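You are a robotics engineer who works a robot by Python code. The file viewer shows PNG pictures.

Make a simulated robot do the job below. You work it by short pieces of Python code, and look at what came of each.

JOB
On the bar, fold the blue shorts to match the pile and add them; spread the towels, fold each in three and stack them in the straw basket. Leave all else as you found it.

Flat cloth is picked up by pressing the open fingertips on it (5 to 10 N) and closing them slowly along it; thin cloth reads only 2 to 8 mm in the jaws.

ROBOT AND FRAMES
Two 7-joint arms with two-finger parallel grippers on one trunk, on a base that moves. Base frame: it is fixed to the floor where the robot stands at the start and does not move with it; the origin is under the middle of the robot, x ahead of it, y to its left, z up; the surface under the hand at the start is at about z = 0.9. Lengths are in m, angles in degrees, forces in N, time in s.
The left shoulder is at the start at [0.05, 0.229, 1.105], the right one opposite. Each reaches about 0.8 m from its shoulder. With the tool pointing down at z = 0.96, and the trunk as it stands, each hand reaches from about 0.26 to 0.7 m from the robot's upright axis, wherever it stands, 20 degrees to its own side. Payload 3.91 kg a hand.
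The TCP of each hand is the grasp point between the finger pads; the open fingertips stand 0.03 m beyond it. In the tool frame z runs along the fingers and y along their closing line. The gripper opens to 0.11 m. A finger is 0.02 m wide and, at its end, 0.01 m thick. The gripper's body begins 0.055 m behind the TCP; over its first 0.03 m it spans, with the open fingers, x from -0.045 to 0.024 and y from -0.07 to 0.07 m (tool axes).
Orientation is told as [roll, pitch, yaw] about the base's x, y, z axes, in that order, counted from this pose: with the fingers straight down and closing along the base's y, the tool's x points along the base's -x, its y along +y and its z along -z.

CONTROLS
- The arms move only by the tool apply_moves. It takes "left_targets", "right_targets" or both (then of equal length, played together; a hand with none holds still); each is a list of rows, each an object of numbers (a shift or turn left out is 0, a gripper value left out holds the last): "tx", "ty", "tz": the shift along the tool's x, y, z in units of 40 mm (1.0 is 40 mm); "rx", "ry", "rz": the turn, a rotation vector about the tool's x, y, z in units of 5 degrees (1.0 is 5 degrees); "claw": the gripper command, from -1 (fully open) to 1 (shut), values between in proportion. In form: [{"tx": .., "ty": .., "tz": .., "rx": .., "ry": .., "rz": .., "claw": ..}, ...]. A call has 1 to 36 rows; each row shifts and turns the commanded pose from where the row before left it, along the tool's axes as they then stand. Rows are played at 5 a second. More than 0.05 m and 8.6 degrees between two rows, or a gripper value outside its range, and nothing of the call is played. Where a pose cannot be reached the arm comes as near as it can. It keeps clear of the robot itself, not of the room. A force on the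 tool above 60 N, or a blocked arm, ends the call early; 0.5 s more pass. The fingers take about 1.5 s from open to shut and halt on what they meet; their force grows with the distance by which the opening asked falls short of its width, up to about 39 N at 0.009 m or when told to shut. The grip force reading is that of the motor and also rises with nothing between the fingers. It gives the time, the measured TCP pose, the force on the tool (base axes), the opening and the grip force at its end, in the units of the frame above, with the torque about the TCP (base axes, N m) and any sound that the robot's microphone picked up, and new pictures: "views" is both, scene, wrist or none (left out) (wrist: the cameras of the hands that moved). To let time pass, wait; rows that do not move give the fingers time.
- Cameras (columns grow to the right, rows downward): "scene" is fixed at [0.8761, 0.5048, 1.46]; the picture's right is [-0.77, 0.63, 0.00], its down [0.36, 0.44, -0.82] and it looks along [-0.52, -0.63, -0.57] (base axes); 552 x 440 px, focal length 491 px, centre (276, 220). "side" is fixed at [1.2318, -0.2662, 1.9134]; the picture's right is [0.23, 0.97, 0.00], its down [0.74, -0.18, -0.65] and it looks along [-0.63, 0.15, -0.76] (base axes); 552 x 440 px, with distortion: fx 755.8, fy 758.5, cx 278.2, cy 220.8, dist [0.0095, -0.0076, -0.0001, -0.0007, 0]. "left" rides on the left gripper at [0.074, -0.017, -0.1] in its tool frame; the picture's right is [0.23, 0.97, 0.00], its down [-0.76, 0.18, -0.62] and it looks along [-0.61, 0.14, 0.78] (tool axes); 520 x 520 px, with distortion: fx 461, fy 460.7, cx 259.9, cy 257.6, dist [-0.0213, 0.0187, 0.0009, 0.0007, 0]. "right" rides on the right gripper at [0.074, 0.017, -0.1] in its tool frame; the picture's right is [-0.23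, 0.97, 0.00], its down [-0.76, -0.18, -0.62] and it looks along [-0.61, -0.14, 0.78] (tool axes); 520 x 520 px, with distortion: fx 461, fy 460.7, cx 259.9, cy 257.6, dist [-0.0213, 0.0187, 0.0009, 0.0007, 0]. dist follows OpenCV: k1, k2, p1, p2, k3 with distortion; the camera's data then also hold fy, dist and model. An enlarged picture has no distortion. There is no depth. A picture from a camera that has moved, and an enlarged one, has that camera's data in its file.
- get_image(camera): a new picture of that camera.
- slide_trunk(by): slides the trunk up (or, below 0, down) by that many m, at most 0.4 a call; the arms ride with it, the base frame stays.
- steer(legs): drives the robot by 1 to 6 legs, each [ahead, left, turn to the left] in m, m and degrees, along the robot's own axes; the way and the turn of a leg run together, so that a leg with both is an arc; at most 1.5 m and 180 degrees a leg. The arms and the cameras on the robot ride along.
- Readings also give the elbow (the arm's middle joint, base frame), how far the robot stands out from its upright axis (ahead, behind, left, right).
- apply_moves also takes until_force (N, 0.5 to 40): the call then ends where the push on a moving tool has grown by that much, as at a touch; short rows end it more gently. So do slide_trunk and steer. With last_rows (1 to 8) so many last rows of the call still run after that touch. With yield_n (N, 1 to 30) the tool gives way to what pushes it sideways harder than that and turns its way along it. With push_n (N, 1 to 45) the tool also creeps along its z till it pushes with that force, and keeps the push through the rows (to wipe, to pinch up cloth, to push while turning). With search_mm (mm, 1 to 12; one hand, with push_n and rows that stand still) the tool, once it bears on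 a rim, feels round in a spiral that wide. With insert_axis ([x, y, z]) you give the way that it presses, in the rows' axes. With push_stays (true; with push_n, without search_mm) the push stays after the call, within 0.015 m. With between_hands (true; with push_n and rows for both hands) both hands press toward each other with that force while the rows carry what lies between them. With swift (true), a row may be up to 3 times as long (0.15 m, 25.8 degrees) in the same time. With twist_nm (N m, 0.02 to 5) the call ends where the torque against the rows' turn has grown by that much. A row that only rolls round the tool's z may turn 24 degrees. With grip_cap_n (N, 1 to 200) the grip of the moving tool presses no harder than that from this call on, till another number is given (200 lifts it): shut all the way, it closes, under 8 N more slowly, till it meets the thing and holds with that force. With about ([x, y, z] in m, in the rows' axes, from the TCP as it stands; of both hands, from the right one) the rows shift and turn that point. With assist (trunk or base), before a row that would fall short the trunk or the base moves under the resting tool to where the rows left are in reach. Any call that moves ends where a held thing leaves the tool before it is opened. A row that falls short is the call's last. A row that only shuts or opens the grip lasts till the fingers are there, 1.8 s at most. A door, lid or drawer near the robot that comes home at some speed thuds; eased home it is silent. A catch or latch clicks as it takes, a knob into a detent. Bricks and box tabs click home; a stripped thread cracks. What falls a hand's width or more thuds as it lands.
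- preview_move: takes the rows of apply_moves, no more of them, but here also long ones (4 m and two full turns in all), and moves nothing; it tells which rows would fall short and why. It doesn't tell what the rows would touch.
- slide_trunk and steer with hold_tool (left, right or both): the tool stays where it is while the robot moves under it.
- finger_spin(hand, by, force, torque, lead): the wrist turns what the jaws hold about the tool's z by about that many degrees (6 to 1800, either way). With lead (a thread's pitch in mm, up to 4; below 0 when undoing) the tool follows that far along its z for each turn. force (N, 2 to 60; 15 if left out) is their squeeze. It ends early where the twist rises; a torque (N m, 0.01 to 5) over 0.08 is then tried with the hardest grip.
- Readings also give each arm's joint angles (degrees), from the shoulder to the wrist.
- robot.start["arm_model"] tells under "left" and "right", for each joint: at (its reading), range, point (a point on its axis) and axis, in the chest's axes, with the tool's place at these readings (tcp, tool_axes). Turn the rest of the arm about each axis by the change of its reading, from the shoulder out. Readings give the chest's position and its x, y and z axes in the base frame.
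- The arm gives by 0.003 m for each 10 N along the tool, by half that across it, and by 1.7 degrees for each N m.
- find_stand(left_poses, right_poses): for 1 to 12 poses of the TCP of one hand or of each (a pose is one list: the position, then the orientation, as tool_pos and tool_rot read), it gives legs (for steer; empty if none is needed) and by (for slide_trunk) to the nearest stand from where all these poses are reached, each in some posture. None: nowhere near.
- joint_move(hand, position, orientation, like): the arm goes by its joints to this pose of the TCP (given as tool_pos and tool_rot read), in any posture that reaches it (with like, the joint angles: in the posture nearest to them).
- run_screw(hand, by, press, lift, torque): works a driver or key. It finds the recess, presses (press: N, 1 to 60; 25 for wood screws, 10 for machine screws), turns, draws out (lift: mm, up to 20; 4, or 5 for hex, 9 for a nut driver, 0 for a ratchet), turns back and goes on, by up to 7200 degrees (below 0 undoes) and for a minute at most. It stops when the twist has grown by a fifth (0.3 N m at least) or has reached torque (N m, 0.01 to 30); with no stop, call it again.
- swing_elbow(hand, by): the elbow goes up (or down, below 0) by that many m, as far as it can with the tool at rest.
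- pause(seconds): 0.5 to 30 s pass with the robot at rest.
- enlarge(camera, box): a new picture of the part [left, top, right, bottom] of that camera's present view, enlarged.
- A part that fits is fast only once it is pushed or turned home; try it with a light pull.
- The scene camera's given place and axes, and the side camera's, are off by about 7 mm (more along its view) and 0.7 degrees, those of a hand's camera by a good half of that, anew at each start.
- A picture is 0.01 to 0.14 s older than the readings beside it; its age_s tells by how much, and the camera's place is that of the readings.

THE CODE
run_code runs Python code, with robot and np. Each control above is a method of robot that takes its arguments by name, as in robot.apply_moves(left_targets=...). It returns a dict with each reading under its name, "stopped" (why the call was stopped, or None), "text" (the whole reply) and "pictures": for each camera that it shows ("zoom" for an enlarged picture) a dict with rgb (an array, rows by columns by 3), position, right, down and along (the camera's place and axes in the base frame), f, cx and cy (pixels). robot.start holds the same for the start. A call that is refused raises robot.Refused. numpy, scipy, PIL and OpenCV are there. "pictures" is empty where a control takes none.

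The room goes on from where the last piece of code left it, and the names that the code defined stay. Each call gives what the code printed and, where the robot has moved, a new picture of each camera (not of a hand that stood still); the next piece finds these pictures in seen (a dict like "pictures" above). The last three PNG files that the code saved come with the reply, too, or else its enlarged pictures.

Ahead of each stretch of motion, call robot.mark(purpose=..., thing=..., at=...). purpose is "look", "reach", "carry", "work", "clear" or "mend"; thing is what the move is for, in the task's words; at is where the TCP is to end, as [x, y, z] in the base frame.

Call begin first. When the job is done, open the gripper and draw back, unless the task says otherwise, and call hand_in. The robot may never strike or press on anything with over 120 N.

Request:
begin()

```text
The code runs in /workdir/runs/start0.
time_s: 0.0
left_tool_pos: [0.3298, 0.1211, 1.1296]
left_tool_rot: [-0.3, -0.3, 0.0]
left_ft_force: [0.0, 0.0, 0.0]
left_moment: [0.0, 0.0, 0.0]
left_grip_width: 0.1101
left_grasp_force: 0.1
left_joint angles: [128.8, 38.6, -91.5, 113.6, 126.9, -97.9, 77.5]
left_elbow: [0.2491, 0.4069, 1.265]
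right_tool_pos: [0.3905, -0.142, 1.1104]
right_tool_rot: [0.1, -0.3, 0.0]
right_ft_force: [0.0, 0.0, 0.0]
right_moment: [0.0, 0.0, 0.0]
right_grip_width: 0.1101
right_grasp_force: 0.1
right_joint angles: [126.4, 38.8, -98.2, 105.5, -59.0, 96.7, -113.4]
right_elbow: [0.2561, -0.408, 1.254]
trunk travel left (down, up): [-0.325, 0.178]
robot x, y, heading: [0.0007, 0.0013, -0.2]
stands out: [0.44, 0.3, 0.46, 0.47]
chest position: [0.0, -0.0, 1.1054]
chest axes: [[1.0, 0.0, 0.0], [0.0, 1.0, 0.0], [0.0, 0.0, 1.0]]
at 0 s; pictures: scene, right, left, side
```

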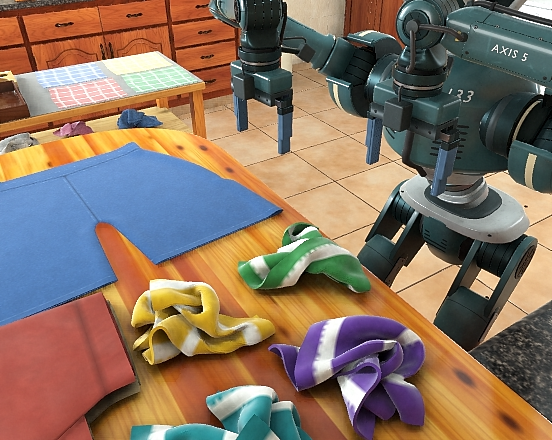

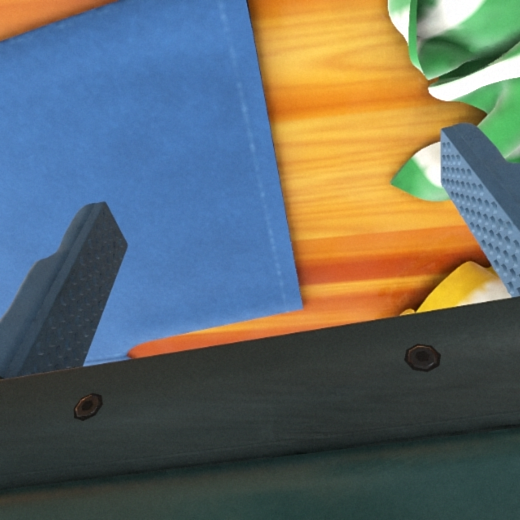

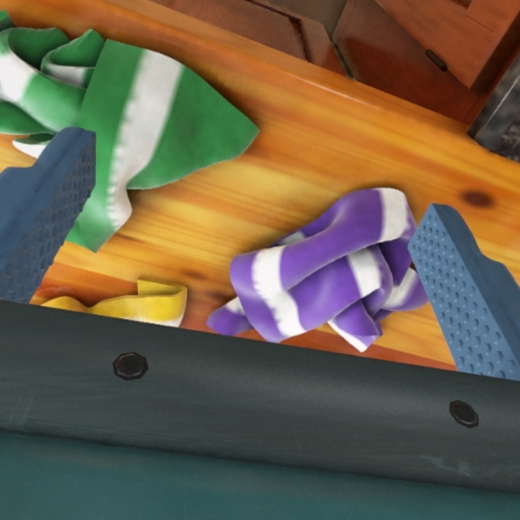

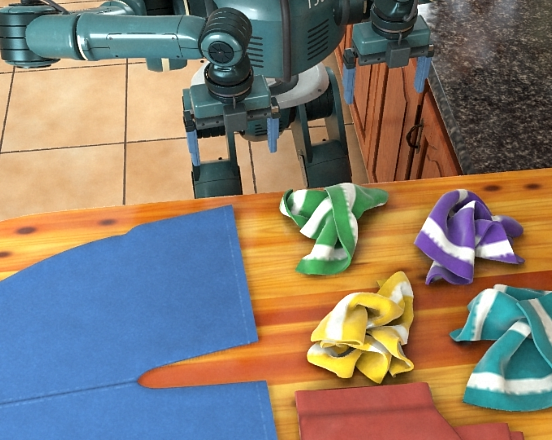

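```python
import os, json
from PIL import Image
print(robot.start.keys())
for k,v in robot.start['pictures'].items():
    print(k, {kk:(vv if kk!='rgb' else vv.shape) for kk,vv in v.items()})
print(robot.start['text'])
print(robot.start['arm_model'])
print(os.listdir('.'))
for k in ['scene','side']:
    Image.fromarray(robot.start['pictures'][k]['rgb']).resize((1104,880),Image.LANCZOS).save(k+'_big.png')
```

```text
dict_keys(['stopped', 'text', 'time_s', 'left_tool_pos', 'left_tool_rot', 'left_ft_force', 'left_moment', 'left_grip_width', 'left_grasp_force', 'left_joint angles', 'left_elbow', 'right_tool_pos', 'right_tool_rot', 'right_ft_force', 'right_moment', 'right_grip_width', 'right_grasp_force', 'right_joint angles', 'right_elbow', 'trunk travel left (down, up)', 'robot x, y, heading', 'stands out', 'chest position', 'chest axes', 'pictures', 'arm_model'])
scene {'position': array([0.8761, 0.5048, 1.46  ]), 'right': array([-0.7734,  0.6339,  0.    ]), 'down': array([ 0.3643,  0.4444, -0.8184]), 'along': array([-0.5188, -0.6329, -0.5747]), 'f': 491.4, 'cx': 276.0, 'cy': 220.0, 'age_s': 0.089, 'rgb': (440, 552, 3)}
right {'position': array([ 0.3162, -0.1245,  1.2101]), 'right': array([0.2267, 0.9739, 0.0036]), 'down': array([ 0.7583, -0.1788,  0.6269]), 'along': array([ 0.6113, -0.1395, -0.7791]), 'f': 461.0, 'cx': 259.9, 'cy': 257.6, 'fy': 460.7, 'dist': array([-0.0213,  0.0187,  0.0009,  0.0007,  0.    ]), 'model': 'radial', 'age_s': 0.017, 'rgb': (520, 520, 3)}
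left {'position': array([0.2549, 0.1038, 1.2288]), 'right': array([-0.2279,  0.9736, -0.0051]), 'down': array([0.7574, 0.1806, 0.6274]), 'along': array([ 0.6118,  0.1391, -0.7787]), 'f': 461.0, 'cx': 259.9, 'cy': 257.6, 'fy': 460.7, 'dist': array([-0.0213,  0.0187,  0.0009,  0.0007,  0.    ]), 'model': 'radial', 'age_s': 0.018, 'rgb': (520, 520, 3)}
side {'position': array([ 1.2318, -0.2662,  1.9134]), 'right': array([0.2322, 0.9727, 0.    ]), 'down': array([ 0.7376, -0.1761, -0.6519]), 'along': array([-0.6341,  0.1514, -0.7583]), 'f': 755.8, 'cx': 278.2, 'cy': 220.8, 'fy': 758.5, 'dist': array([ 0.0095, -0.0076, -0.0001, -0.0007,  0.    ]), 'model': 'radial', 'age_s': 0.07, 'rgb': (440, 552, 3)}
time_s: 0.0
left_tool_pos: [0.3298, 0.1211, 1.1296]
left_tool_rot: [-0.3, -0.3, 0.0]
left_ft_force: [0.0, 0.0, 0.0]
left_moment: [0.0, 0.0, 0.0]
left_grip_width: 0.1101
left_grasp_force: 0.1
left_joint angles: [128.8, 38.6, -91.5, 113.6, 126.9, -97.9, 77.5]
left_elbow: [0.2491, 0.4069, 1.265]
right_tool_pos: [0.3905, -0.142, 1.1104]
right_tool_rot: [0.1, -0.3, 0.0]
right_ft_force: [0.0, 0.0, 0.0]
right_moment: [0.0, 0.0, 0.0]
right_grip_width: 0.1101
right_grasp_force: 0.1
right_joint angles: [126.4, 38.8, -98.2, 105.5, -59.0, 96.7, -113.4]
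right_elbow: [0.2561, -0.408, 1.254]
trunk travel left (down, up): [-0.325, 0.178]
robot x, y, heading: [0.0007, 0.0013, -0.2]
stands out: [0.44, 0.3, 0.46, 0.47]
chest position: [0.0, -0.0, 1.1054]
chest axes: [[1.0, 0.0, 0.0], [0.0, 1.0, 0.0], [0.0, 0.0, 1.0]]
{'left': {'at': [128.8, 38.55, -91.46, 113.63, 126.88, -97.89, 77.46], 'range': [[-66.0, 170.0], [-23.0, 147.0], [-147.0, 147.0], [2.0, 144.0], [-164.0, 164.0], [-115.0, 115.0], [-172.0, 172.0]], 'point': [[0.05, 0.1646, 0.0], [0.05, 0.229, 0.0], [0.1067, 0.287, 0.0456], [0.249, 0.4066, 0.1593], [0.2848, 0.319, 0.185], [0.3287, 0.1219, 0.2142], [0.329, 0.1216, 0.1592]], 'axis': [[0.0, -1.0, 0.0], [-0.6266, 0.0, 0.7793], [-0.6094, -0.6232, -0.4901], [0.6141, 0.0199, -0.789], [-0.2151, 0.9661, -0.143], [-0.9759, -0.218, -0.0043], [-0.0055, 0.0047, 1.0]], 'slides': [False, False, False, False, False, False, False], 'tcp': [0.3297, 0.121, 0.0242], 'tool_axes': [[-1.0, -0.0008, -0.0055], [-0.0008, 1.0, -0.0047], [0.0055, -0.0047, -1.0]]}, 'right': {'at': [126.4, 38.75, -98.17, 105.52, -59.04, 96.73, -113.44], 'range': [[-66.0, 170.0], [-23.0, 147.0], [-147.0, 147.0], [2.0, 144.0], [-164.0, 164.0], [-115.0, 115.0], [-172.0, 172.0]], 'point': [[0.05, -0.1646, 0.0], [0.05, -0.229, 0.0], [0.1084, -0.2872, 0.043], [0.2562, -0.4076, 0.1486], [0.3093, -0.328, 0.1704], [0.3896, -0.1421, 0.1949], [0.3898, -0.1421, 0.1399]], 'axis': [[0.0, -1.0, 0.0], [0.5935, 0.0, -0.8048], [0.6277, -0.6259, 0.4629], [-0.5159, 0.1108, 0.8495], [0.3938, 0.9113, 0.1202], [-0.9178, 0.397, -0.0036], [0.0046, 0.0015, -1.0]], 'slides': [False, False, False, False, False, False, False], 'tcp': [0.3905, -0.1419, 0.0049], 'tool_axes': [[-1.0, -0.0007, -0.0046], [-0.0007, 1.0, 0.0015], [0.0046, 0.0015, -1.0]]}}
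['now.json', '.link', '.new', '.mark', '.shown', 'printed.txt', 'pics']
at 0 s; pictures: scene_big.png, side_big.png
```

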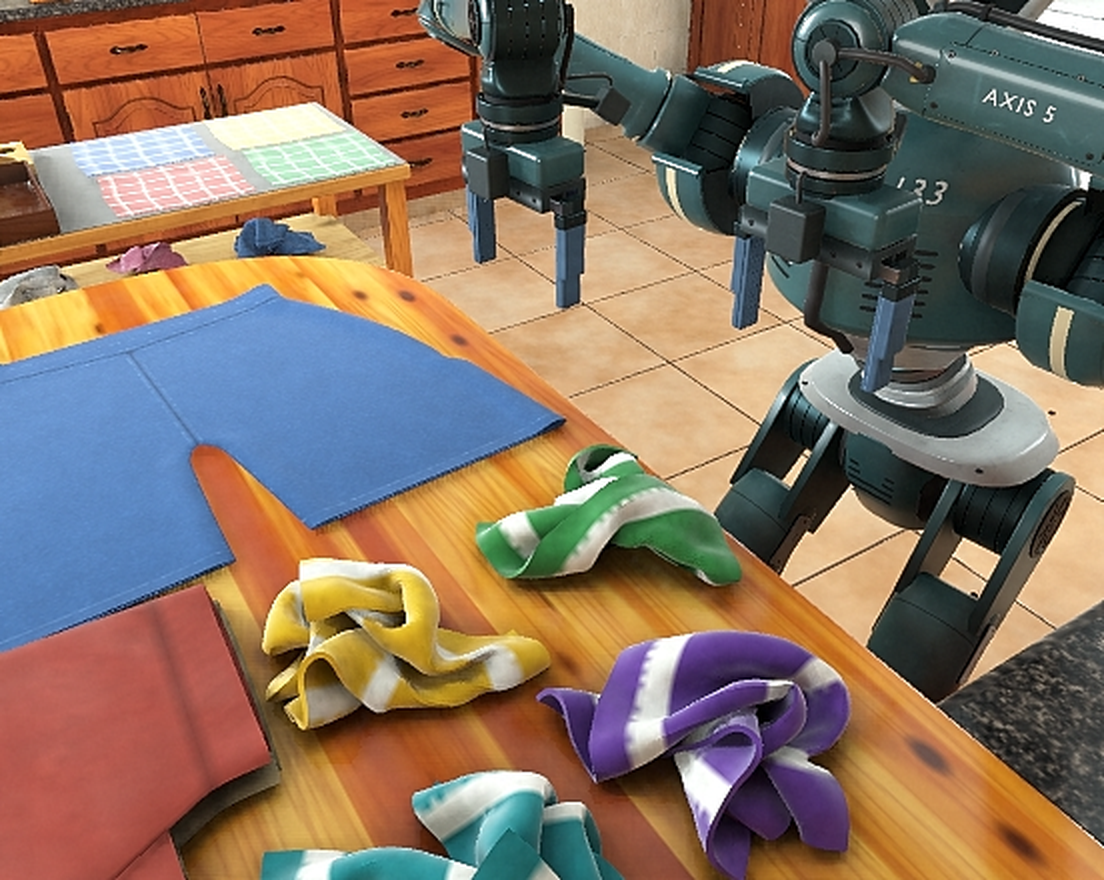

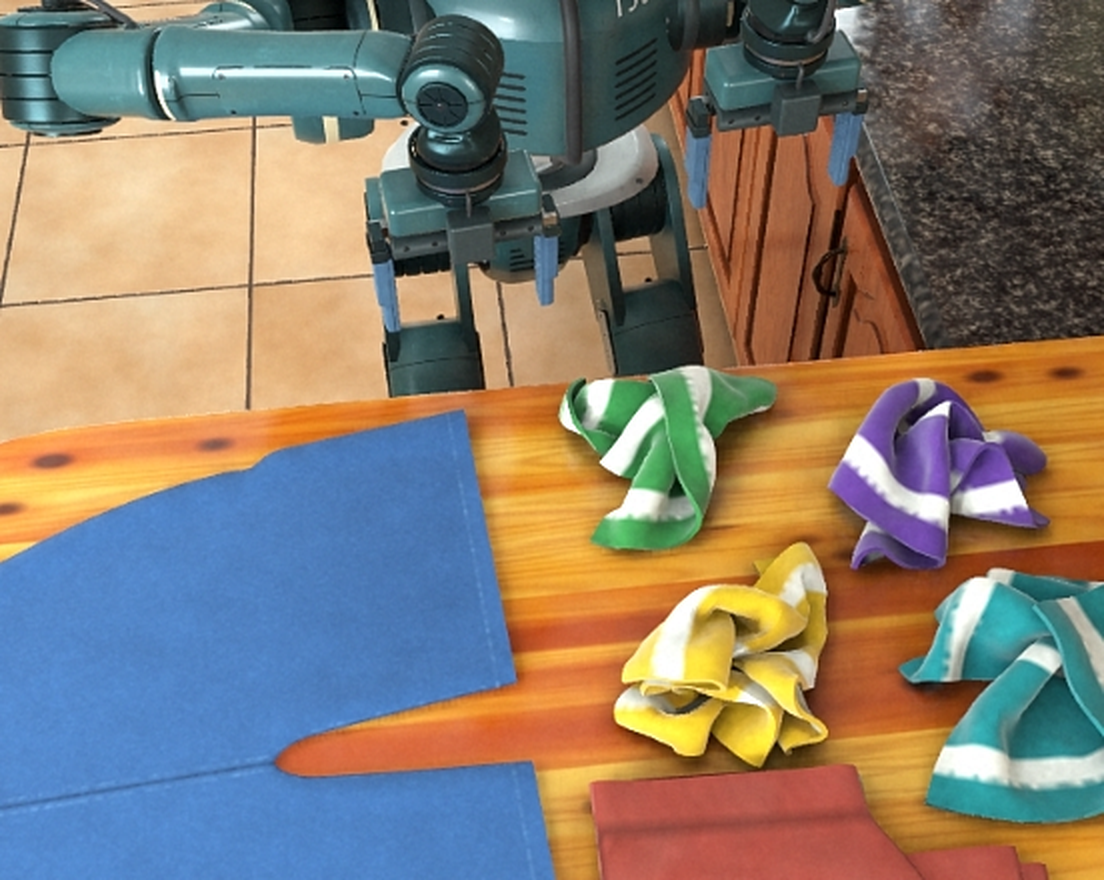

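```python
import cv2
from scipy.spatial.transform import Rotation as Rot
from PIL import ImageDraw
def proj(cam,P):
    P=np.asarray(P,float); d=P-cam['position']
    X=d@cam['right']; Y=d@cam['down']; Z=d@cam['along']
    x=X/Z; y=Y/Z
    if 'dist' in cam and cam['dist'] is not None:
        k1,k2,p1,p2,k3=cam['dist']; r2=x*x+y*y; rad=1+k1*r2+k2*r2*r2+k3*r2**3
        x,y=x*rad+2*p1*x*y+p2*(r2+2*x*x), y*rad+p1*(r2+2*y*y)+2*p2*x*y
    return np.stack([cam['f']*x+cam['cx'], cam.get('fy',cam['f'])*y+cam['cy']],-1), Z
def ray(cam,uv):
    u,v=uv; x=(u-cam['cx'])/cam['f']; y=(v-cam['cy'])/cam.get('fy',cam['f'])
    if 'dist' in cam and cam['dist'] is not None:
        p=cv2.undistortPoints(np.array([[[x,y]]],float),np.eye(3),np.array(cam['dist']))[0,0]; x,y=p
    d=x*cam['right']+y*cam['down']+cam['along']; return d/np.linalg.norm(d)
def bp(cam,uv,z=0.9):
    d=ray(cam,uv); t=(z-cam['position'][2])/d[2]; return cam['position']+t*d
def tri(obs):
    A=np.zeros((3,3)); b=np.zeros(3)
    for cam,uv in obs:
        d=ray(cam,uv); M=np.eye(3)-np.outer(d,d); A+=M; b+=M@cam['position']
    p=np.linalg.solve(A,b)
    return p,[float(np.linalg.norm(np.cross(p-c['position'],ray(c,uv)))) for c,uv in obs]
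def top(cam,xr=(0.2,1.1),yr=(-0.8,0.7),z=0.9,res=0.0015,grid=0.1,name=None):
    # view: up = +x, left = +y
    xs=np.arange(xr[1],xr[0],-res); ys=np.arange(yr[1],yr[0],-res)
    X,Y=np.meshgrid(xs,ys,indexing='ij'); P=np.stack([X,Y,np.full_like(X,z)],-1)
    uv,Z=proj(cam,P)
    d=P-cam['position']; 
    bad=(Z<0.02)|(np.hypot(d@cam['right'],d@cam['down'])>1.3*Z)
    uv[bad]=-100
    im=cv2.remap(cam['rgb'],uv[...,0].astype('f4'),uv[...,1].astype('f4'),cv2.INTER_CUBIC)
    I=Image.fromarray(im); D=ImageDraw.Draw(I,'RGBA')
    if grid:
        for x in np.arange(np.ceil(xr[0]/grid)*grid,xr[1],grid):
            r=(xr[1]-x)/res; D.line([(0,r),(I.width,r)],fill=(255,255,255,70)); D.text((2,r-11),'%.2f'%x,fill=(255,255,255,255))
        for y in np.arange(np.ceil(yr[0]/grid)*grid,yr[1],grid):
            c=(yr[1]-y)/res; D.line([(c,0),(c,I.height)],fill=(255,255,255,70)); D.text((c+2,2),'%.2f'%y,fill=(255,255,255,255))
    if name: I.save(name)
    return I
S=robot.start['pictures']
top(S['scene'],name='t_scene.png'); top(S['side'],name='t_side.png')
print(tri([(S['scene'],(283,211)),(S['side'],(232,205.5))]))
print(tri([(S['scene'],(156.5,264.5)),(S['side'],(257.5,341.5)),(S['right'],(302,308))]))
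print(tri([(S['scene'],(117,281)),(S['side'],(266,381))]))
print(tri([(S['scene'],(102,293)),(S['side'],(295.5,391))]))
```

```text
(array([ 0.32952239, -0.13604005,  0.89457114]), [0.0033309805938144736, 0.0033309805938144545])
(array([ 0.61931071, -0.15083519,  0.90050446]), [0.008025047233929467, 0.002563188491112423, 0.007130773612628738])
(array([ 0.68584697, -0.15366414,  0.89282625]), [0.002872565297621505, 0.0028725652976215165])
(array([ 0.72337102, -0.11764009,  0.91411651]), [0.0031023086337021795, 0.00310230863370213])
at 0 s; pictures: t_scene.png, t_side.png
```

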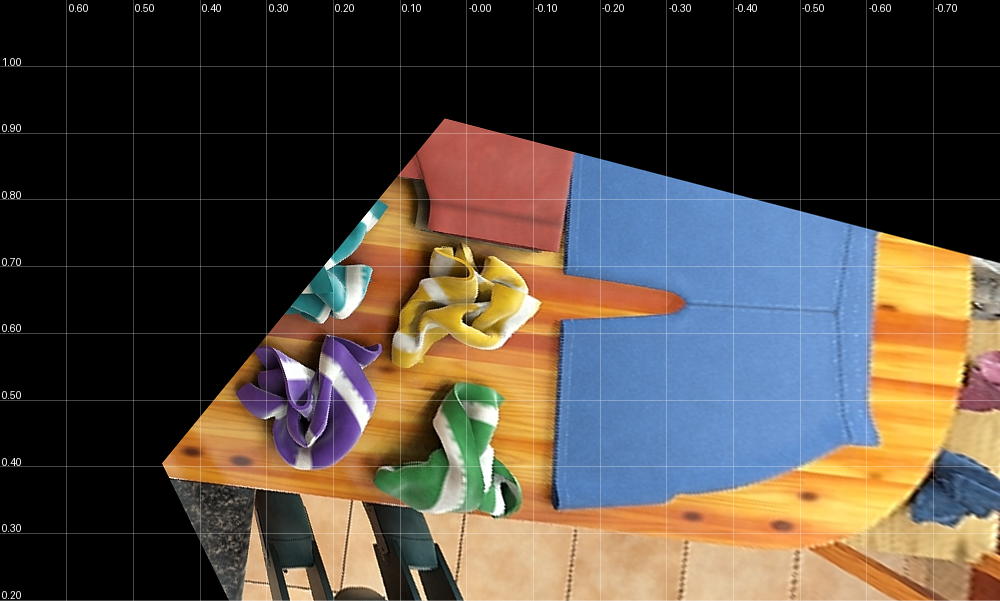

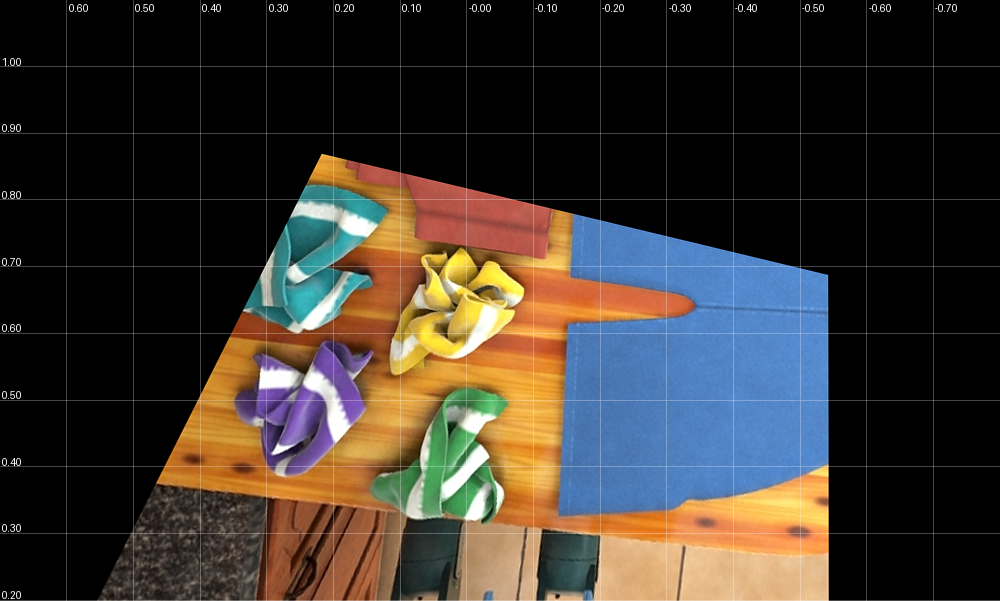

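```python
a=robot.enlarge(camera='scene',box=[0,270,200,440]); Image.fromarray(a['pictures']['zoom']['rgb']).save('z1.png')
print({k:(v if k!='rgb' else v.shape) for k,v in a['pictures']['zoom'].items()})
a=robot.enlarge(camera='side',box=[280,340,552,440]); Image.fromarray(a['pictures']['zoom']['rgb']).save('z2.png')
a=robot.enlarge(camera='scene',box=[0,30,220,170]); Image.fromarray(a['pictures']['zoom']['rgb']).save('z3.png')
```

```text
{'position': array([0.8761, 0.5048, 1.46  ]), 'right': array([-0.7734,  0.6339,  0.    ]), 'down': array([ 0.3643,  0.4444, -0.8184]), 'along': array([-0.5188, -0.6329, -0.5747]), 'f': 1271.9, 'cx': 714.4, 'cy': -129.4, 'age_s': 0.089, 'rgb': (440, 552, 3)}
at 0 s; pictures: z1.png, z2.png, z3.png
```

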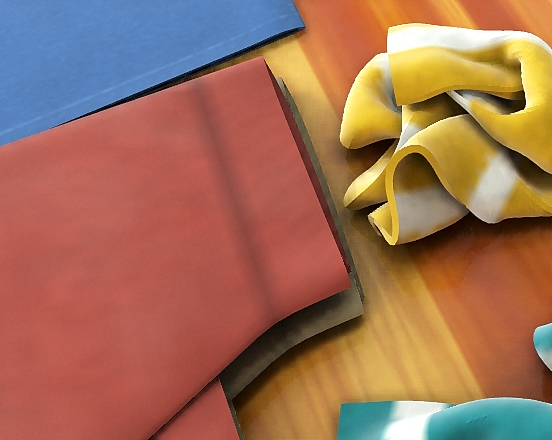

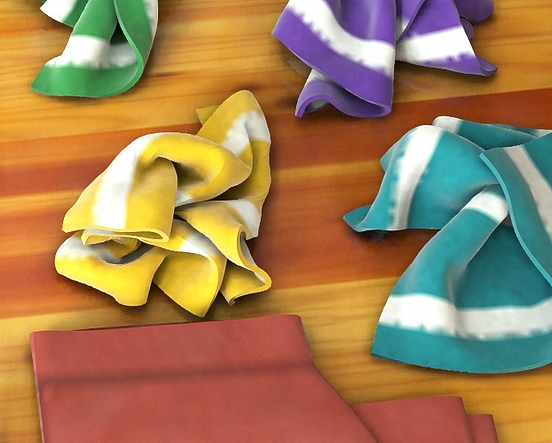

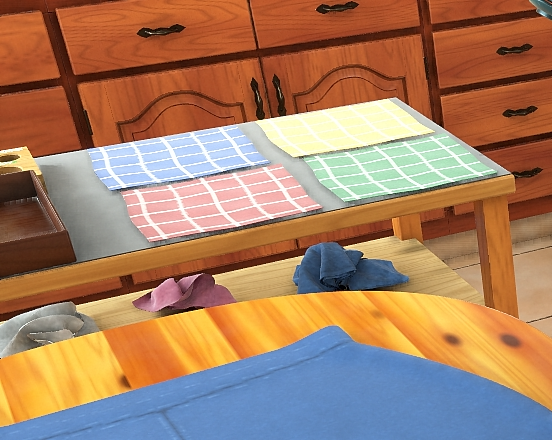

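```python
from scipy.spatial.transform import Slerp
R0=np.diag([-1.,1,-1])
def Rm(rpy): return Rot.from_euler('xyz',rpy,degrees=True).as_matrix()@R0
def rpy_of(R): return Rot.from_matrix(R@R0.T).as_euler('xyz',degrees=True)
ST={k:v for k,v in robot.start.items()}
def upd(r):
    for k,v in r.items():
        if k not in('pictures','text'): ST[k]=v
    return r
def pose(h): return np.array(ST[h+'_tool_pos'],float), Rm(ST[h+'_tool_rot'])
def claw_of(w): return float(np.clip(1-2*w/0.11,-1,1))
def torows(h,poses,start=None):
    p,R=start if start is not None else pose(h); rows=[]
    for q in poses:
        p2,R2=np.array(q[0],float),q[1]
        t=R.T@(p2-p)/0.04; r=Rot.from_matrix(R.T@R2).as_rotvec(degrees=True)/5
        row=dict(tx=t[0],ty=t[1],tz=t[2],rx=r[0],ry=r[1],rz=r[2]); row={k:round(float(v),5) for k,v in row.items()}
        if len(q)>2 and q[2] is not None: row['claw']=float(q[2])
        rows.append(row); p,R=p2,R2
    return rows
def asR(o): 
    o=np.asarray(o,float); return o if o.shape==(3,3) else Rm(o)
def dense(h,wps,start=None,blend=0.04):
    # wps: list of (pos, rot); returns dense path with rounded corners and waypoint parameter
    p,R=start if start is not None else pose(h)
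    Ps=[p]+[np.array(w[0],float) for w in wps]; Rs=[R]+[asR(w[1]) for w in wps]
    n=len(wps); u=np.linspace(0,n,n*100+1)
    P=np.stack([np.interp(u,np.arange(n+1),np.array(Ps)[:,k]) for k in range(3)],-1)
    for i in range(1,n):
        l0=np.linalg.norm(Ps[i]-Ps[i-1]); l1=np.linalg.norm(Ps[i+1]-Ps[i])
        if min(l0,l1)<1e-4 or blend<=0: continue
        a=min(0.45,blend/l0); b=min(0.45,blend/l1)
        A=Ps[i]+(Ps[i-1]-Ps[i])*a; B=Ps[i]+(Ps[i+1]-Ps[i])*b
        m=(u>=i-a)&(u<=i+b); s=np.where(u[m]<i,0.5*(u[m]-(i-a))/a,0.5+0.5*(u[m]-i)/b)[:,None]
        P[m]=(1-s)**2*A+2*s*(1-s)*Ps[i]+s*s*B
    RR=Slerp(np.arange(n+1),Rot.from_matrix(np.array(Rs)))(u)
    return u,P,RR
def costs(P,RR,v,w):
    d=np.linalg.norm(np.diff(P,axis=0),axis=1)/v
    a=np.degrees((RR[:-1].inv()*RR[1:]).magnitude())/w
    return np.maximum(d,a)+1e-6
def plan(L=None,R=None,v=0.04,w=7.0,cl=None,cr=None,blend=0.04,sync=True,starts={},nmin=1):
    D={}
    for h,wps in(('left',L),('right',R)):
        if wps is not None: D[h]=dense(h,wps,starts.get(h),blend)
    C={h:costs(D[h][1],D[h][2],v,w) for h in D}
    if len(D)==2 and sync and len(L)==len(R):
        c=np.maximum(C['left'],C['right']); C={h:c for h in D}
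    tot=max(c.sum() for c in C.values())
    n=max(nmin,int(np.ceil(tot))+(1 if tot>2 else 0))
    wt=np.ones(n)
    if tot>2: wt[0]=wt[-1]=0.5
    fr=np.cumsum(wt)/wt.sum(); out={}
    for h in D:
        u,P,RR=D[h]; s=np.r_[0,np.cumsum(C[h])]; s/=s[-1]
        uu=np.clip(np.interp(fr,s,u),0,u[-1]); pp=np.stack([np.interp(uu,u,P[:,k]) for k in range(3)],-1); rr=Slerp(u,RR)(uu).as_matrix()
        c=cl if h=='left' else cr
        out[h]=[(pp[i],rr[i],(c(uu[i]) if callable(c) else c)) for i in range(n)]
    return out
def brief(r,hands=('left','right')):
    s='t=%.1f stopped=%s'%(r.get('time_s',0),r.get('stopped'))
    for h in hands:
        if h+'_tool_pos' in r:
            s+='\n %s p=%s r=%s F=%s w=%.4f g=%.1f j=%s'%(h,np.round(r[h+'_tool_pos'],4).tolist(),np.round(r[h+'_tool_rot'],1).tolist(),np.round(r[h+'_ft_force'],1).tolist(),r[h+'_grip_width'],r[h+'_grasp_force'],np.round(r[h+'_joint angles']).astype(int).tolist())
    s+='\n base %s chest %s'%(r.get('robot x, y, heading'),r.get('chest position'))
    known=('time_s','left_','right_','trunk travel','robot x','stands out','chest ')
    for l in r['text'].split('\n'):
        if not l.startswith(known): s+='\n  > '+l
    print(s)
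def play(pl,views='none',show=True,**kw):
    rows={h:torows(h,pl[h]) for h in pl}; n=len(next(iter(rows.values())))
    k=int(np.ceil(n/36)); m=int(np.ceil(n/k))
    for i in range(0,n,m):
        r=upd(robot.apply_moves(**{h+'_targets':rows[h][i:i+m] for h in rows},views=views if i+m>=n else 'none',**kw))
        if r['stopped']: break
    if show: brief(r,tuple(pl))
    return r
def prev(pl,starts={}):
    rows={h:torows(h,pl[h]) for h in pl}; n=len(next(iter(rows.values())))
    if n>36:
        idx=np.unique(np.round(np.linspace(0,n-1,36)).astype(int)); rows={h:torows(h,[pl[h][i] for i in idx]) for h in pl}
    r=robot.preview_move(**{h+'_targets':rows[h] for h in rows}); print(n,'rows:',r['text']); return r
pl=plan(L=[([0.42,0.20,1.42],[0,-5,0])],R=[([0.42,-0.25,1.42],[0,-5,5])])
prev(pl)
```

```text
10 rows: left hand would fall short: row 9, 10 (row 9: joint 3, 6 at its end (1 is at the shoulder); short by 0.036 m and 0.0 degrees; the last pose is in reach with the trunk moved by 0.1 m; with assist the robot looks for a place from which the rows are in reach)
right hand would fall short: row 8, 9, 10 (row 8: joint 3, 6 at its end (1 is at the shoulder); short by 0.006 m and 0.0 degrees; the last pose is in reach with the trunk moved by 0.1 m; with assist the robot looks for a place from which the rows are in reach)
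at 0 s; pictures: scene, side
```

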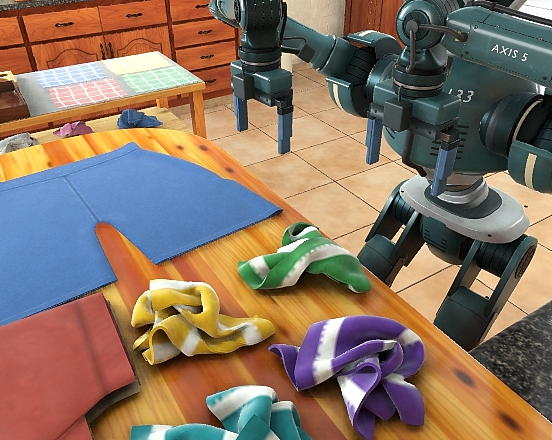

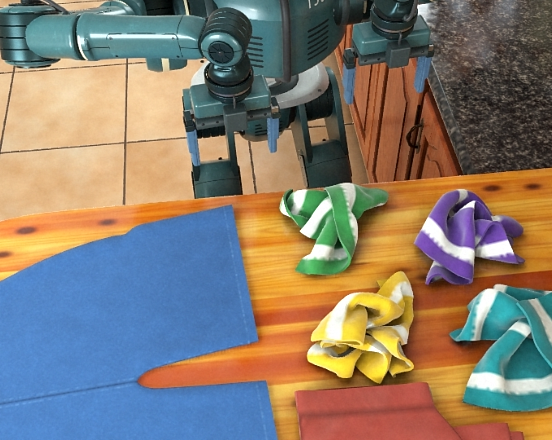

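```python
pl=plan(L=[([0.42,0.27,1.32],[0,-12,25])],R=[([0.53,-0.14,1.32],[0,-6,12])])
r=prev(pl)
if 'short' not in r['text']:
    robot.mark(purpose='look',thing='the pile and the straw basket',at=[0.53,-0.14,1.32])
    r=play(pl,views='both')
```

```text
8 rows: right hand would fall short: row 8 (row 8: joint 6, 7 at its end (1 is at the shoulder); short by 0.013 m and 1.0 degrees; the last pose is in reach with the trunk moved by 0.1 m; with assist the robot looks for a place from which the rows are in reach)
at 0 s; pictures: scene, side
```

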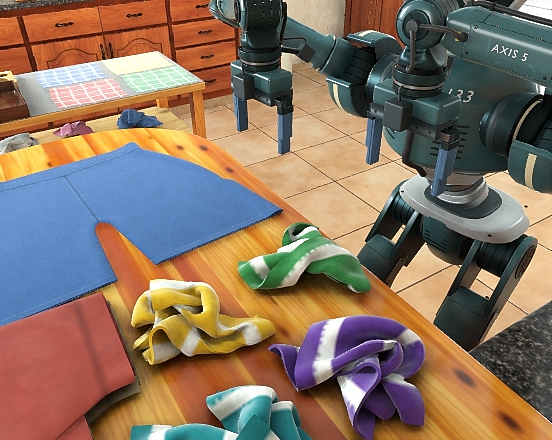

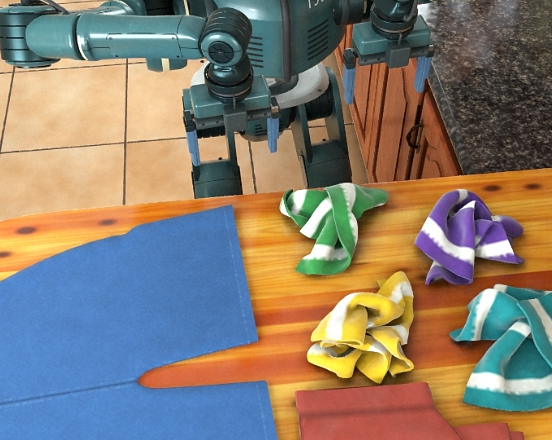

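```python
pl=plan(L=[([0.42,0.27,1.32],[0,-12,25])],R=[([0.52,-0.15,1.30],[0,-10,6])])
r=prev(pl)
if 'short' not in r['text']:
    robot.mark(purpose='look',thing='the pile and the straw basket',at=[0.52,-0.15,1.30])
    r=play(pl,views='both')
```

```text
8 rows: every row is in reach
t=2.1 stopped=None
 left p=[0.42, 0.271, 1.3208] r=[0.1, -11.7, 24.7] F=[-0.3, 0.0, -0.3] w=0.1101 g=0.0 j=[153, 35, -113, 70, 122, -116, 56]
 right p=[0.5205, -0.1492, 1.2992] r=[0.2, -9.8, 5.8] F=[-0.3, 0.3, -0.2] w=0.1101 g=0.1 j=[134, 12, -100, 41, -65, 114, -154]
 base [0.0007, 0.0013, -0.2] chest [0.0002, 0.0001, 1.1052]
  > left joints allow a turn about the tool's z of: [220.0, -120.0]
  > right joints allow a turn about the tool's z of: [340.0, -10.0]
at 2 s; pictures: scene, right, left, side
```

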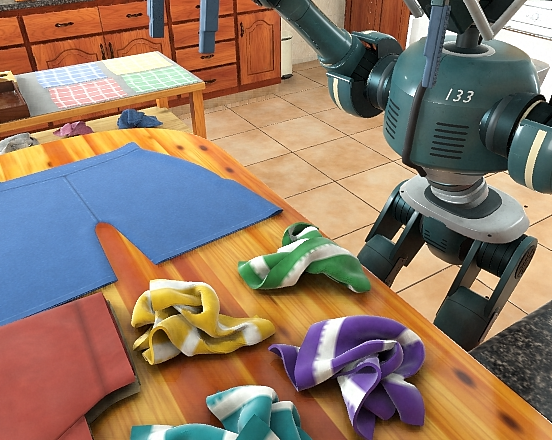

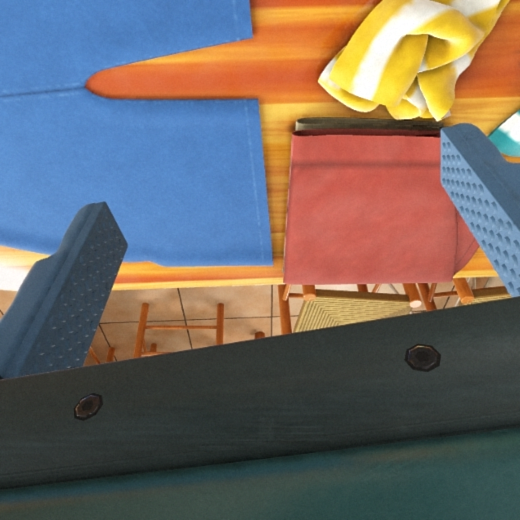

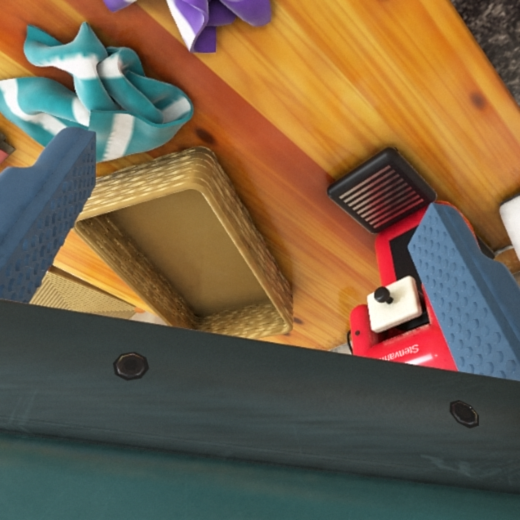

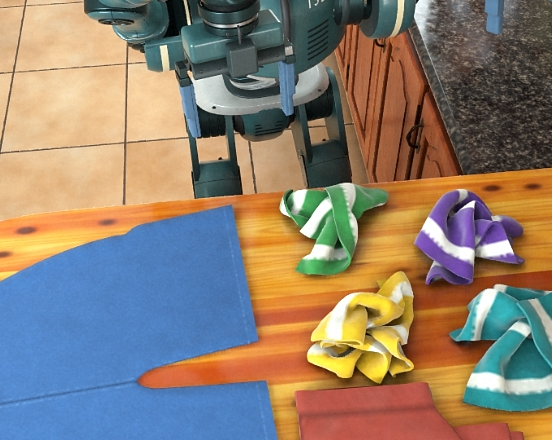

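```python
V1=dict(seen)
top(V1['right'],xr=(0.5,1.15),yr=(-0.65,0.35),res=0.001,name='t_r.png',z=0.897)
top(V1['left'],xr=(0.3,1.2),yr=(0.0,1.2),res=0.0012,name='t_l.png',z=0.897)
a=robot.enlarge(camera='right',box=[260,90,520,310]); Z1=a['pictures']['zoom']; Image.fromarray(Z1['rgb']).resize((1040,1040)).save('z1.png')
```

```text
at 2 s; pictures: t_r.png, t_l.png, z1.png
```

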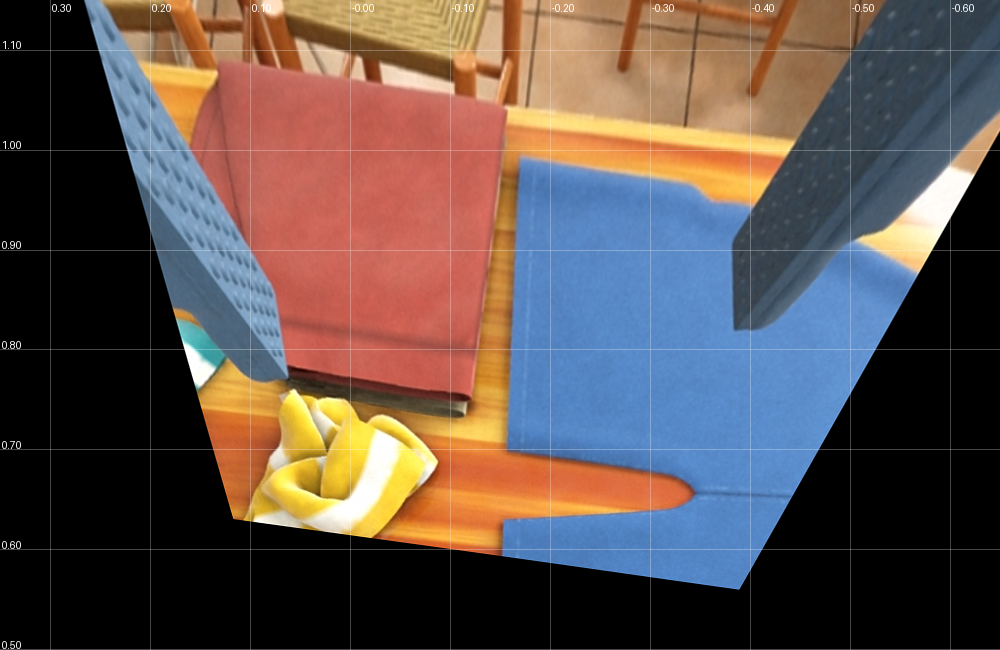

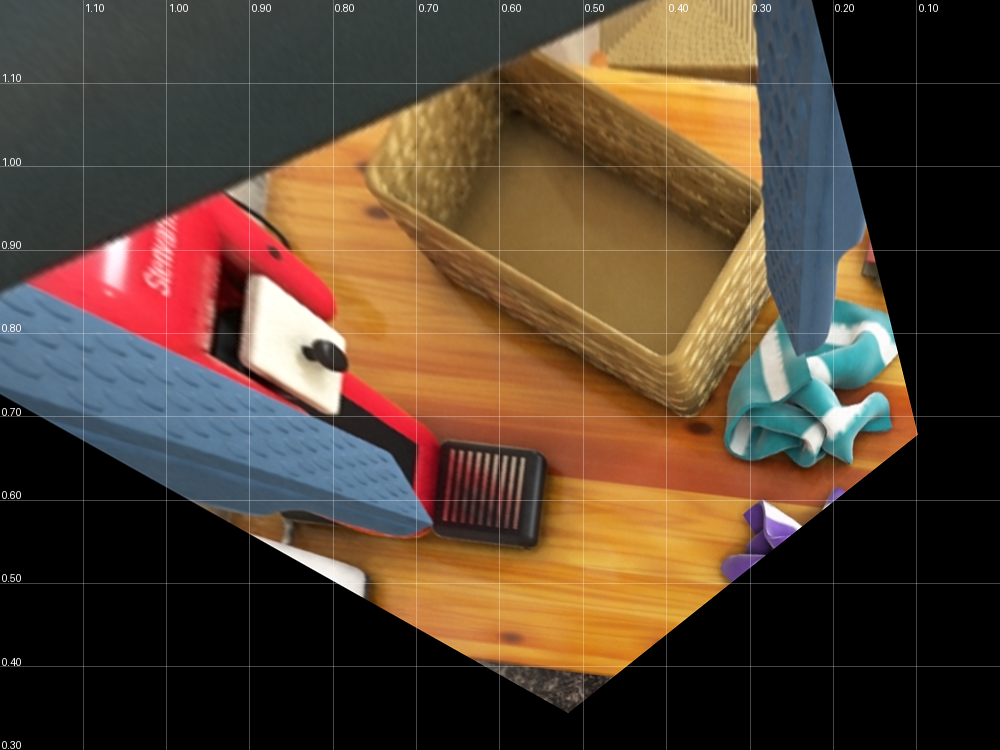

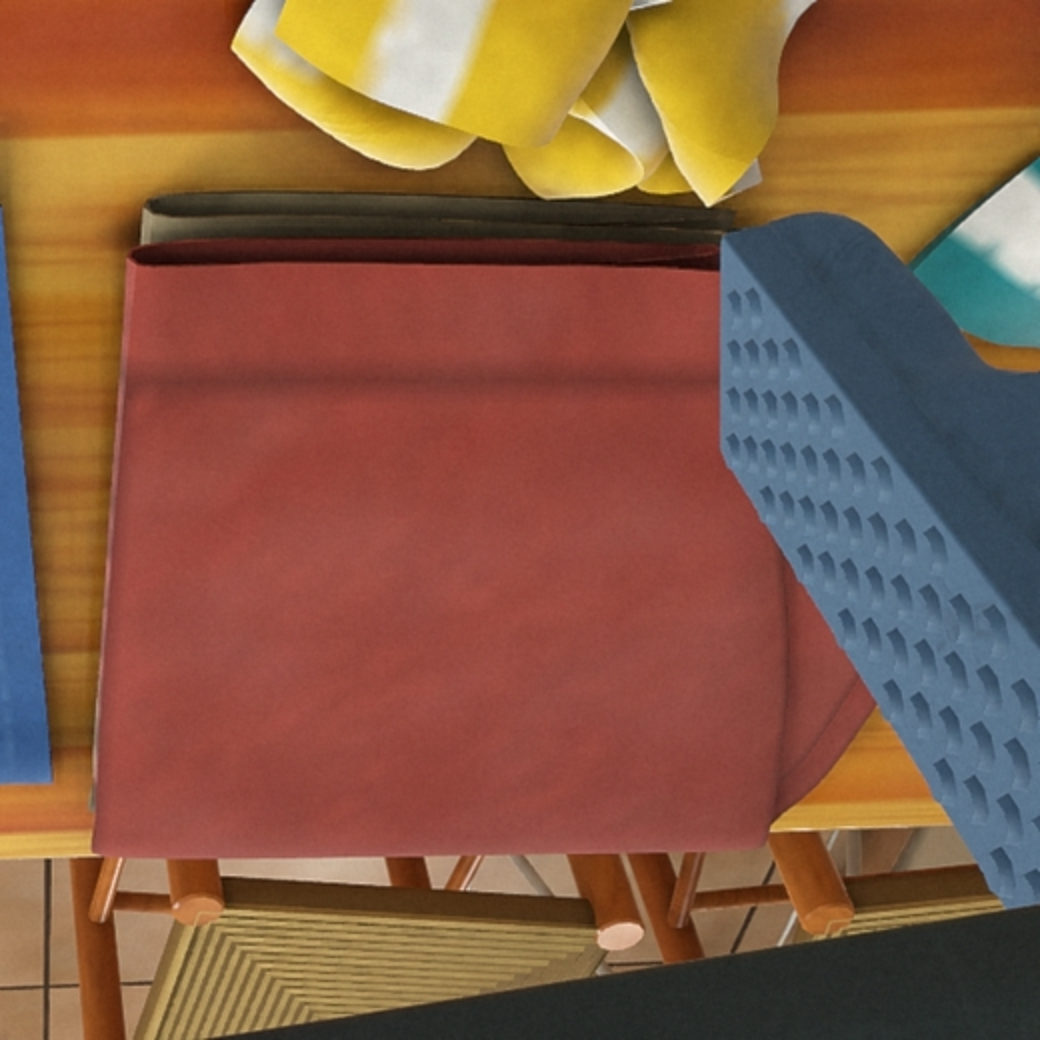

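```python
AM=robot.start['arm_model']
def fk(h,q,full=False):
    m=AM[h]; R=np.eye(3); t=np.zeros(3); pts=[]; axs=[]
    for i in range(7):
        a=np.array(m['axis'][i]); a=a/np.linalg.norm(a); p=np.array(m['point'][i])
        pts.append(R@p+t); axs.append(R@a)
        th=np.radians(q[i]-m['at'][i]); K=np.array([[0,-a[2],a[1]],[a[2],0,-a[0]],[-a[1],a[0],0]])
        Ri=np.eye(3)+np.sin(th)*K+(1-np.cos(th))*K@K
        t=t+R@(p-Ri@p); R=R@Ri
    P=R@np.array(m['tcp'])+t; RT=R@np.array(m['tool_axes']).T
    return (P,RT,np.array(pts),np.array(axs)) if full else (P,RT)
for h in('left','right'):
    P,RT,pts,axs=fk(h,ST[h+'_joint angles'],True); print(h,P+ST['chest position'],rpy_of(RT),ST[h+'_tool_pos'],ST[h+'_tool_rot'])
    print(np.linalg.norm(pts[3]-pts[1]),np.linalg.norm(pts[5]-pts[3]),np.linalg.norm(P-pts[5]))
print(ST['stands out'])
for nm,kw in [('pile near',dict(left_poses=[[0.76,0.05,0.96,0,0,0]],right_poses=[[0.75,-0.10,0.96,0,0,0]])),
              ('pile far',dict(right_poses=[[0.98,-0.10,0.96,0,-30,0]])),
              ('shorts far',dict(right_poses=[[0.96,-0.2,0.93,0,0,0]])),
              ('basket',dict(left_poses=[[0.87,0.47,0.97,0,0,0]])),
              ('basket tilt',dict(left_poses=[[0.87,0.47,0.97,0,-40,20]])),]:
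    try: r=robot.find_stand(**kw); print(nm,r['text'])
    except Exception as e: print(nm,e)
a=robot.enlarge(camera='side',box=[150,0,470,230]); Image.fromarray(a['pictures']['zoom']['rgb']).save('z1.png')
a=robot.enlarge(camera='scene',box=[330,150,552,400]); Image.fromarray(a['pictures']['zoom']['rgb']).save('z2.png')
```

```text
left [0.41974795 0.27134946 1.32109017] [  0.05043392 -11.76209769  24.75637936] [0.42, 0.271, 1.3208] [0.1, -11.7, 24.7]
0.31067554128040287 0.3006994362119629 0.19000476000839694
right [ 0.52037982 -0.14977679  1.29946509] [ 0.30897437 -9.74932953  5.75461214] [0.5205, -0.1492, 1.2992] [0.2, -9.8, 5.8]
0.31064193151889674 0.30071499354595294 0.1900022189930903
[0.56, 0.3, 0.46, 0.34]
pile near legs: None
by: None
pile far legs: None
by: None
shorts far legs: None
by: None
basket legs: None
by: None
basket tilt legs: [[0.075, 0.0, 0.0], [0.0, 0.0, -60.0]]
by: 0.0
at 2 s; pictures: scene, side, z1.png, z2.png
```

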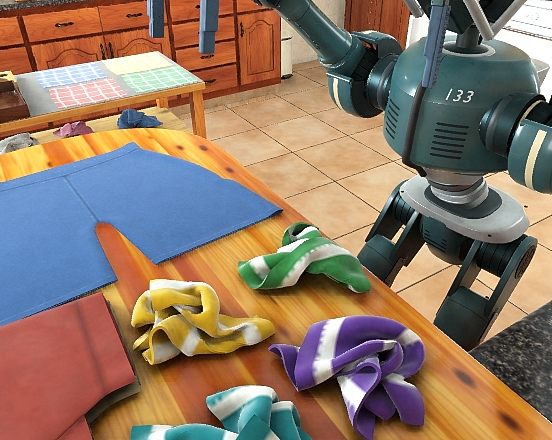

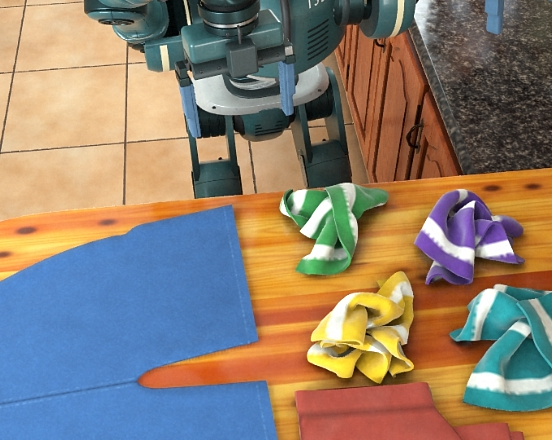

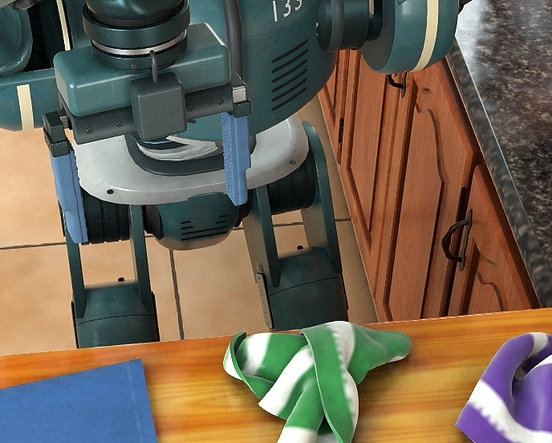

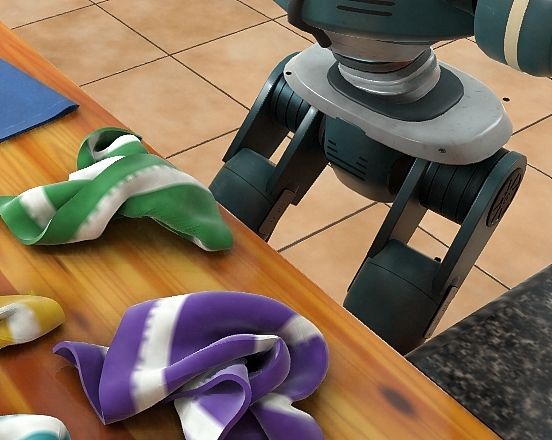

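```python
import time
def fs(nm,**kw):
    t=time.time()
    try: r=robot.find_stand(**kw); print(nm,'->',r['legs'],r['by'],'(%.1fs)'%(time.time()-t)); return r
    except Exception as e: print(nm,e)
for x in [0.62,0.66,0.70,0.74,0.78]:
    fs('two %.2f'%x,left_poses=[[x,0.20,0.93,0,0,0]],right_poses=[[x,-0.25,0.93,0,0,0]])
for x in [0.66,0.70,0.74,0.78]:
    fs('two right side %.2f'%x,left_poses=[[x,-0.15,0.93,0,0,0]],right_poses=[[x-0.045,-0.60,0.93,0,0,0]])
for x in [0.75,0.8,0.85,0.9,0.95]:
    fs('one right %.2f'%x,right_poses=[[x,-0.2,0.93,0,0,0]])
    fs('one left %.2f'%x,left_poses=[[x,-0.0,0.93,0,0,0]])
```

```text
two 0.62 -> [[0.075, 0.0, 0.0]] 0.0 (0.2s)
two 0.66 -> [[0.075, 0.0, 0.0]] 0.0 (0.2s)
two 0.70 -> [[0.075, 0.0, 0.0]] 0.0 (0.2s)
two 0.74 -> None None (0.2s)
two 0.78 -> None None (0.2s)
two right side 0.66 -> None None (0.2s)
two right side 0.70 -> None None (0.2s)
two right side 0.74 -> None None (0.2s)
two right side 0.78 -> None None (0.2s)
one right 0.75 -> [[0.075, 0.0, 0.0], [0.0, 0.0, 60.0]] 0.0 (0.2s)
one left 0.75 -> [[0.075, 0.0, 0.0], [0.0, 0.0, -60.0]] 0.0 (0.2s)
one right 0.80 -> [[0.075, -0.075, 0.0], [0.0, 0.0, 60.0]] 0.0 (0.2s)
one left 0.80 -> [[0.075, -0.075, 0.0], [0.0, 0.0, -60.0]] 0.0 (0.2s)
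one right 0.85 -> [[0.075, -0.075, 0.0], [0.0, 0.0, 60.0]] 0.0 (0.2s)
one left 0.85 -> [[0.075, -0.075, 0.0], [0.0, 0.0, -60.0]] 0.0 (0.2s)
one right 0.90 -> None None (0.2s)
one left 0.90 -> None None (0.2s)
one right 0.95 -> None None (0.2s)
one left 0.95 -> None None (0.4s)
at 2 s; pictures: scene, side
```

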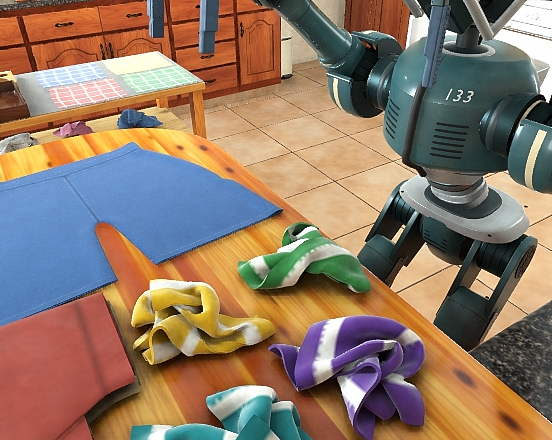

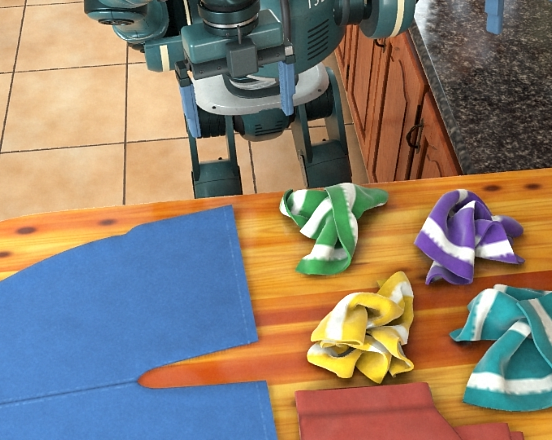

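```python
sc=seen['scene']; sd=seen['side']
a=robot.enlarge(camera='side',box=[170,0,400,210]); ZA=a['pictures']['zoom']; Image.fromarray(ZA['rgb']).resize((1104,880),Image.LANCZOS).save('z1.png')
a=robot.enlarge(camera='scene',box=[330,30,552,360]); ZB=a['pictures']['zoom']; Image.fromarray(ZB['rgb']).resize((1104,880),Image.LANCZOS).save('z2.png')
print(ZA['rgb'].shape,ZB['rgb'].shape)
for y in [-0.075,-0.15,-0.225,-0.3,-0.375,-0.45]:
    for x in [0.62,0.70]:
        fs('two y=%.3f x=%.2f'%(y,x),left_poses=[[x,y+0.229,0.93,0,0,0]],right_poses=[[x,y-0.229,0.93,0,0,0]])
```

```text
(443, 552, 3) (440, 552, 3)
two y=-0.075 x=0.62 -> [[0.075, -0.075, 0.0]] 0.0 (0.2s)
two y=-0.075 x=0.70 -> [[0.075, -0.075, 0.0]] 0.0 (0.2s)
two y=-0.150 x=0.62 -> [[0.075, -0.15, 0.0]] 0.0 (0.2s)
two y=-0.150 x=0.70 -> [[0.075, -0.15, 0.0]] 0.0 (0.2s)
two y=-0.225 x=0.62 -> [[0.075, -0.15, 0.0]] 0.0 (0.2s)
two y=-0.225 x=0.70 -> [[0.075, -0.15, 0.0]] 0.0 (0.2s)
two y=-0.300 x=0.62 -> [[0.075, -0.15, 0.0]] 0.0 (0.2s)
two y=-0.300 x=0.70 -> None None (0.2s)
two y=-0.375 x=0.62 -> [[0.075, -0.15, 0.0]] 0.0 (0.2s)
two y=-0.375 x=0.70 -> None None (0.2s)
two y=-0.450 x=0.62 -> [[0.075, -0.15, 0.0]] 0.0 (0.2s)
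two y=-0.450 x=0.70 -> None None (0.2s)
at 2 s; pictures: scene, side, z1.png, z2.png
```

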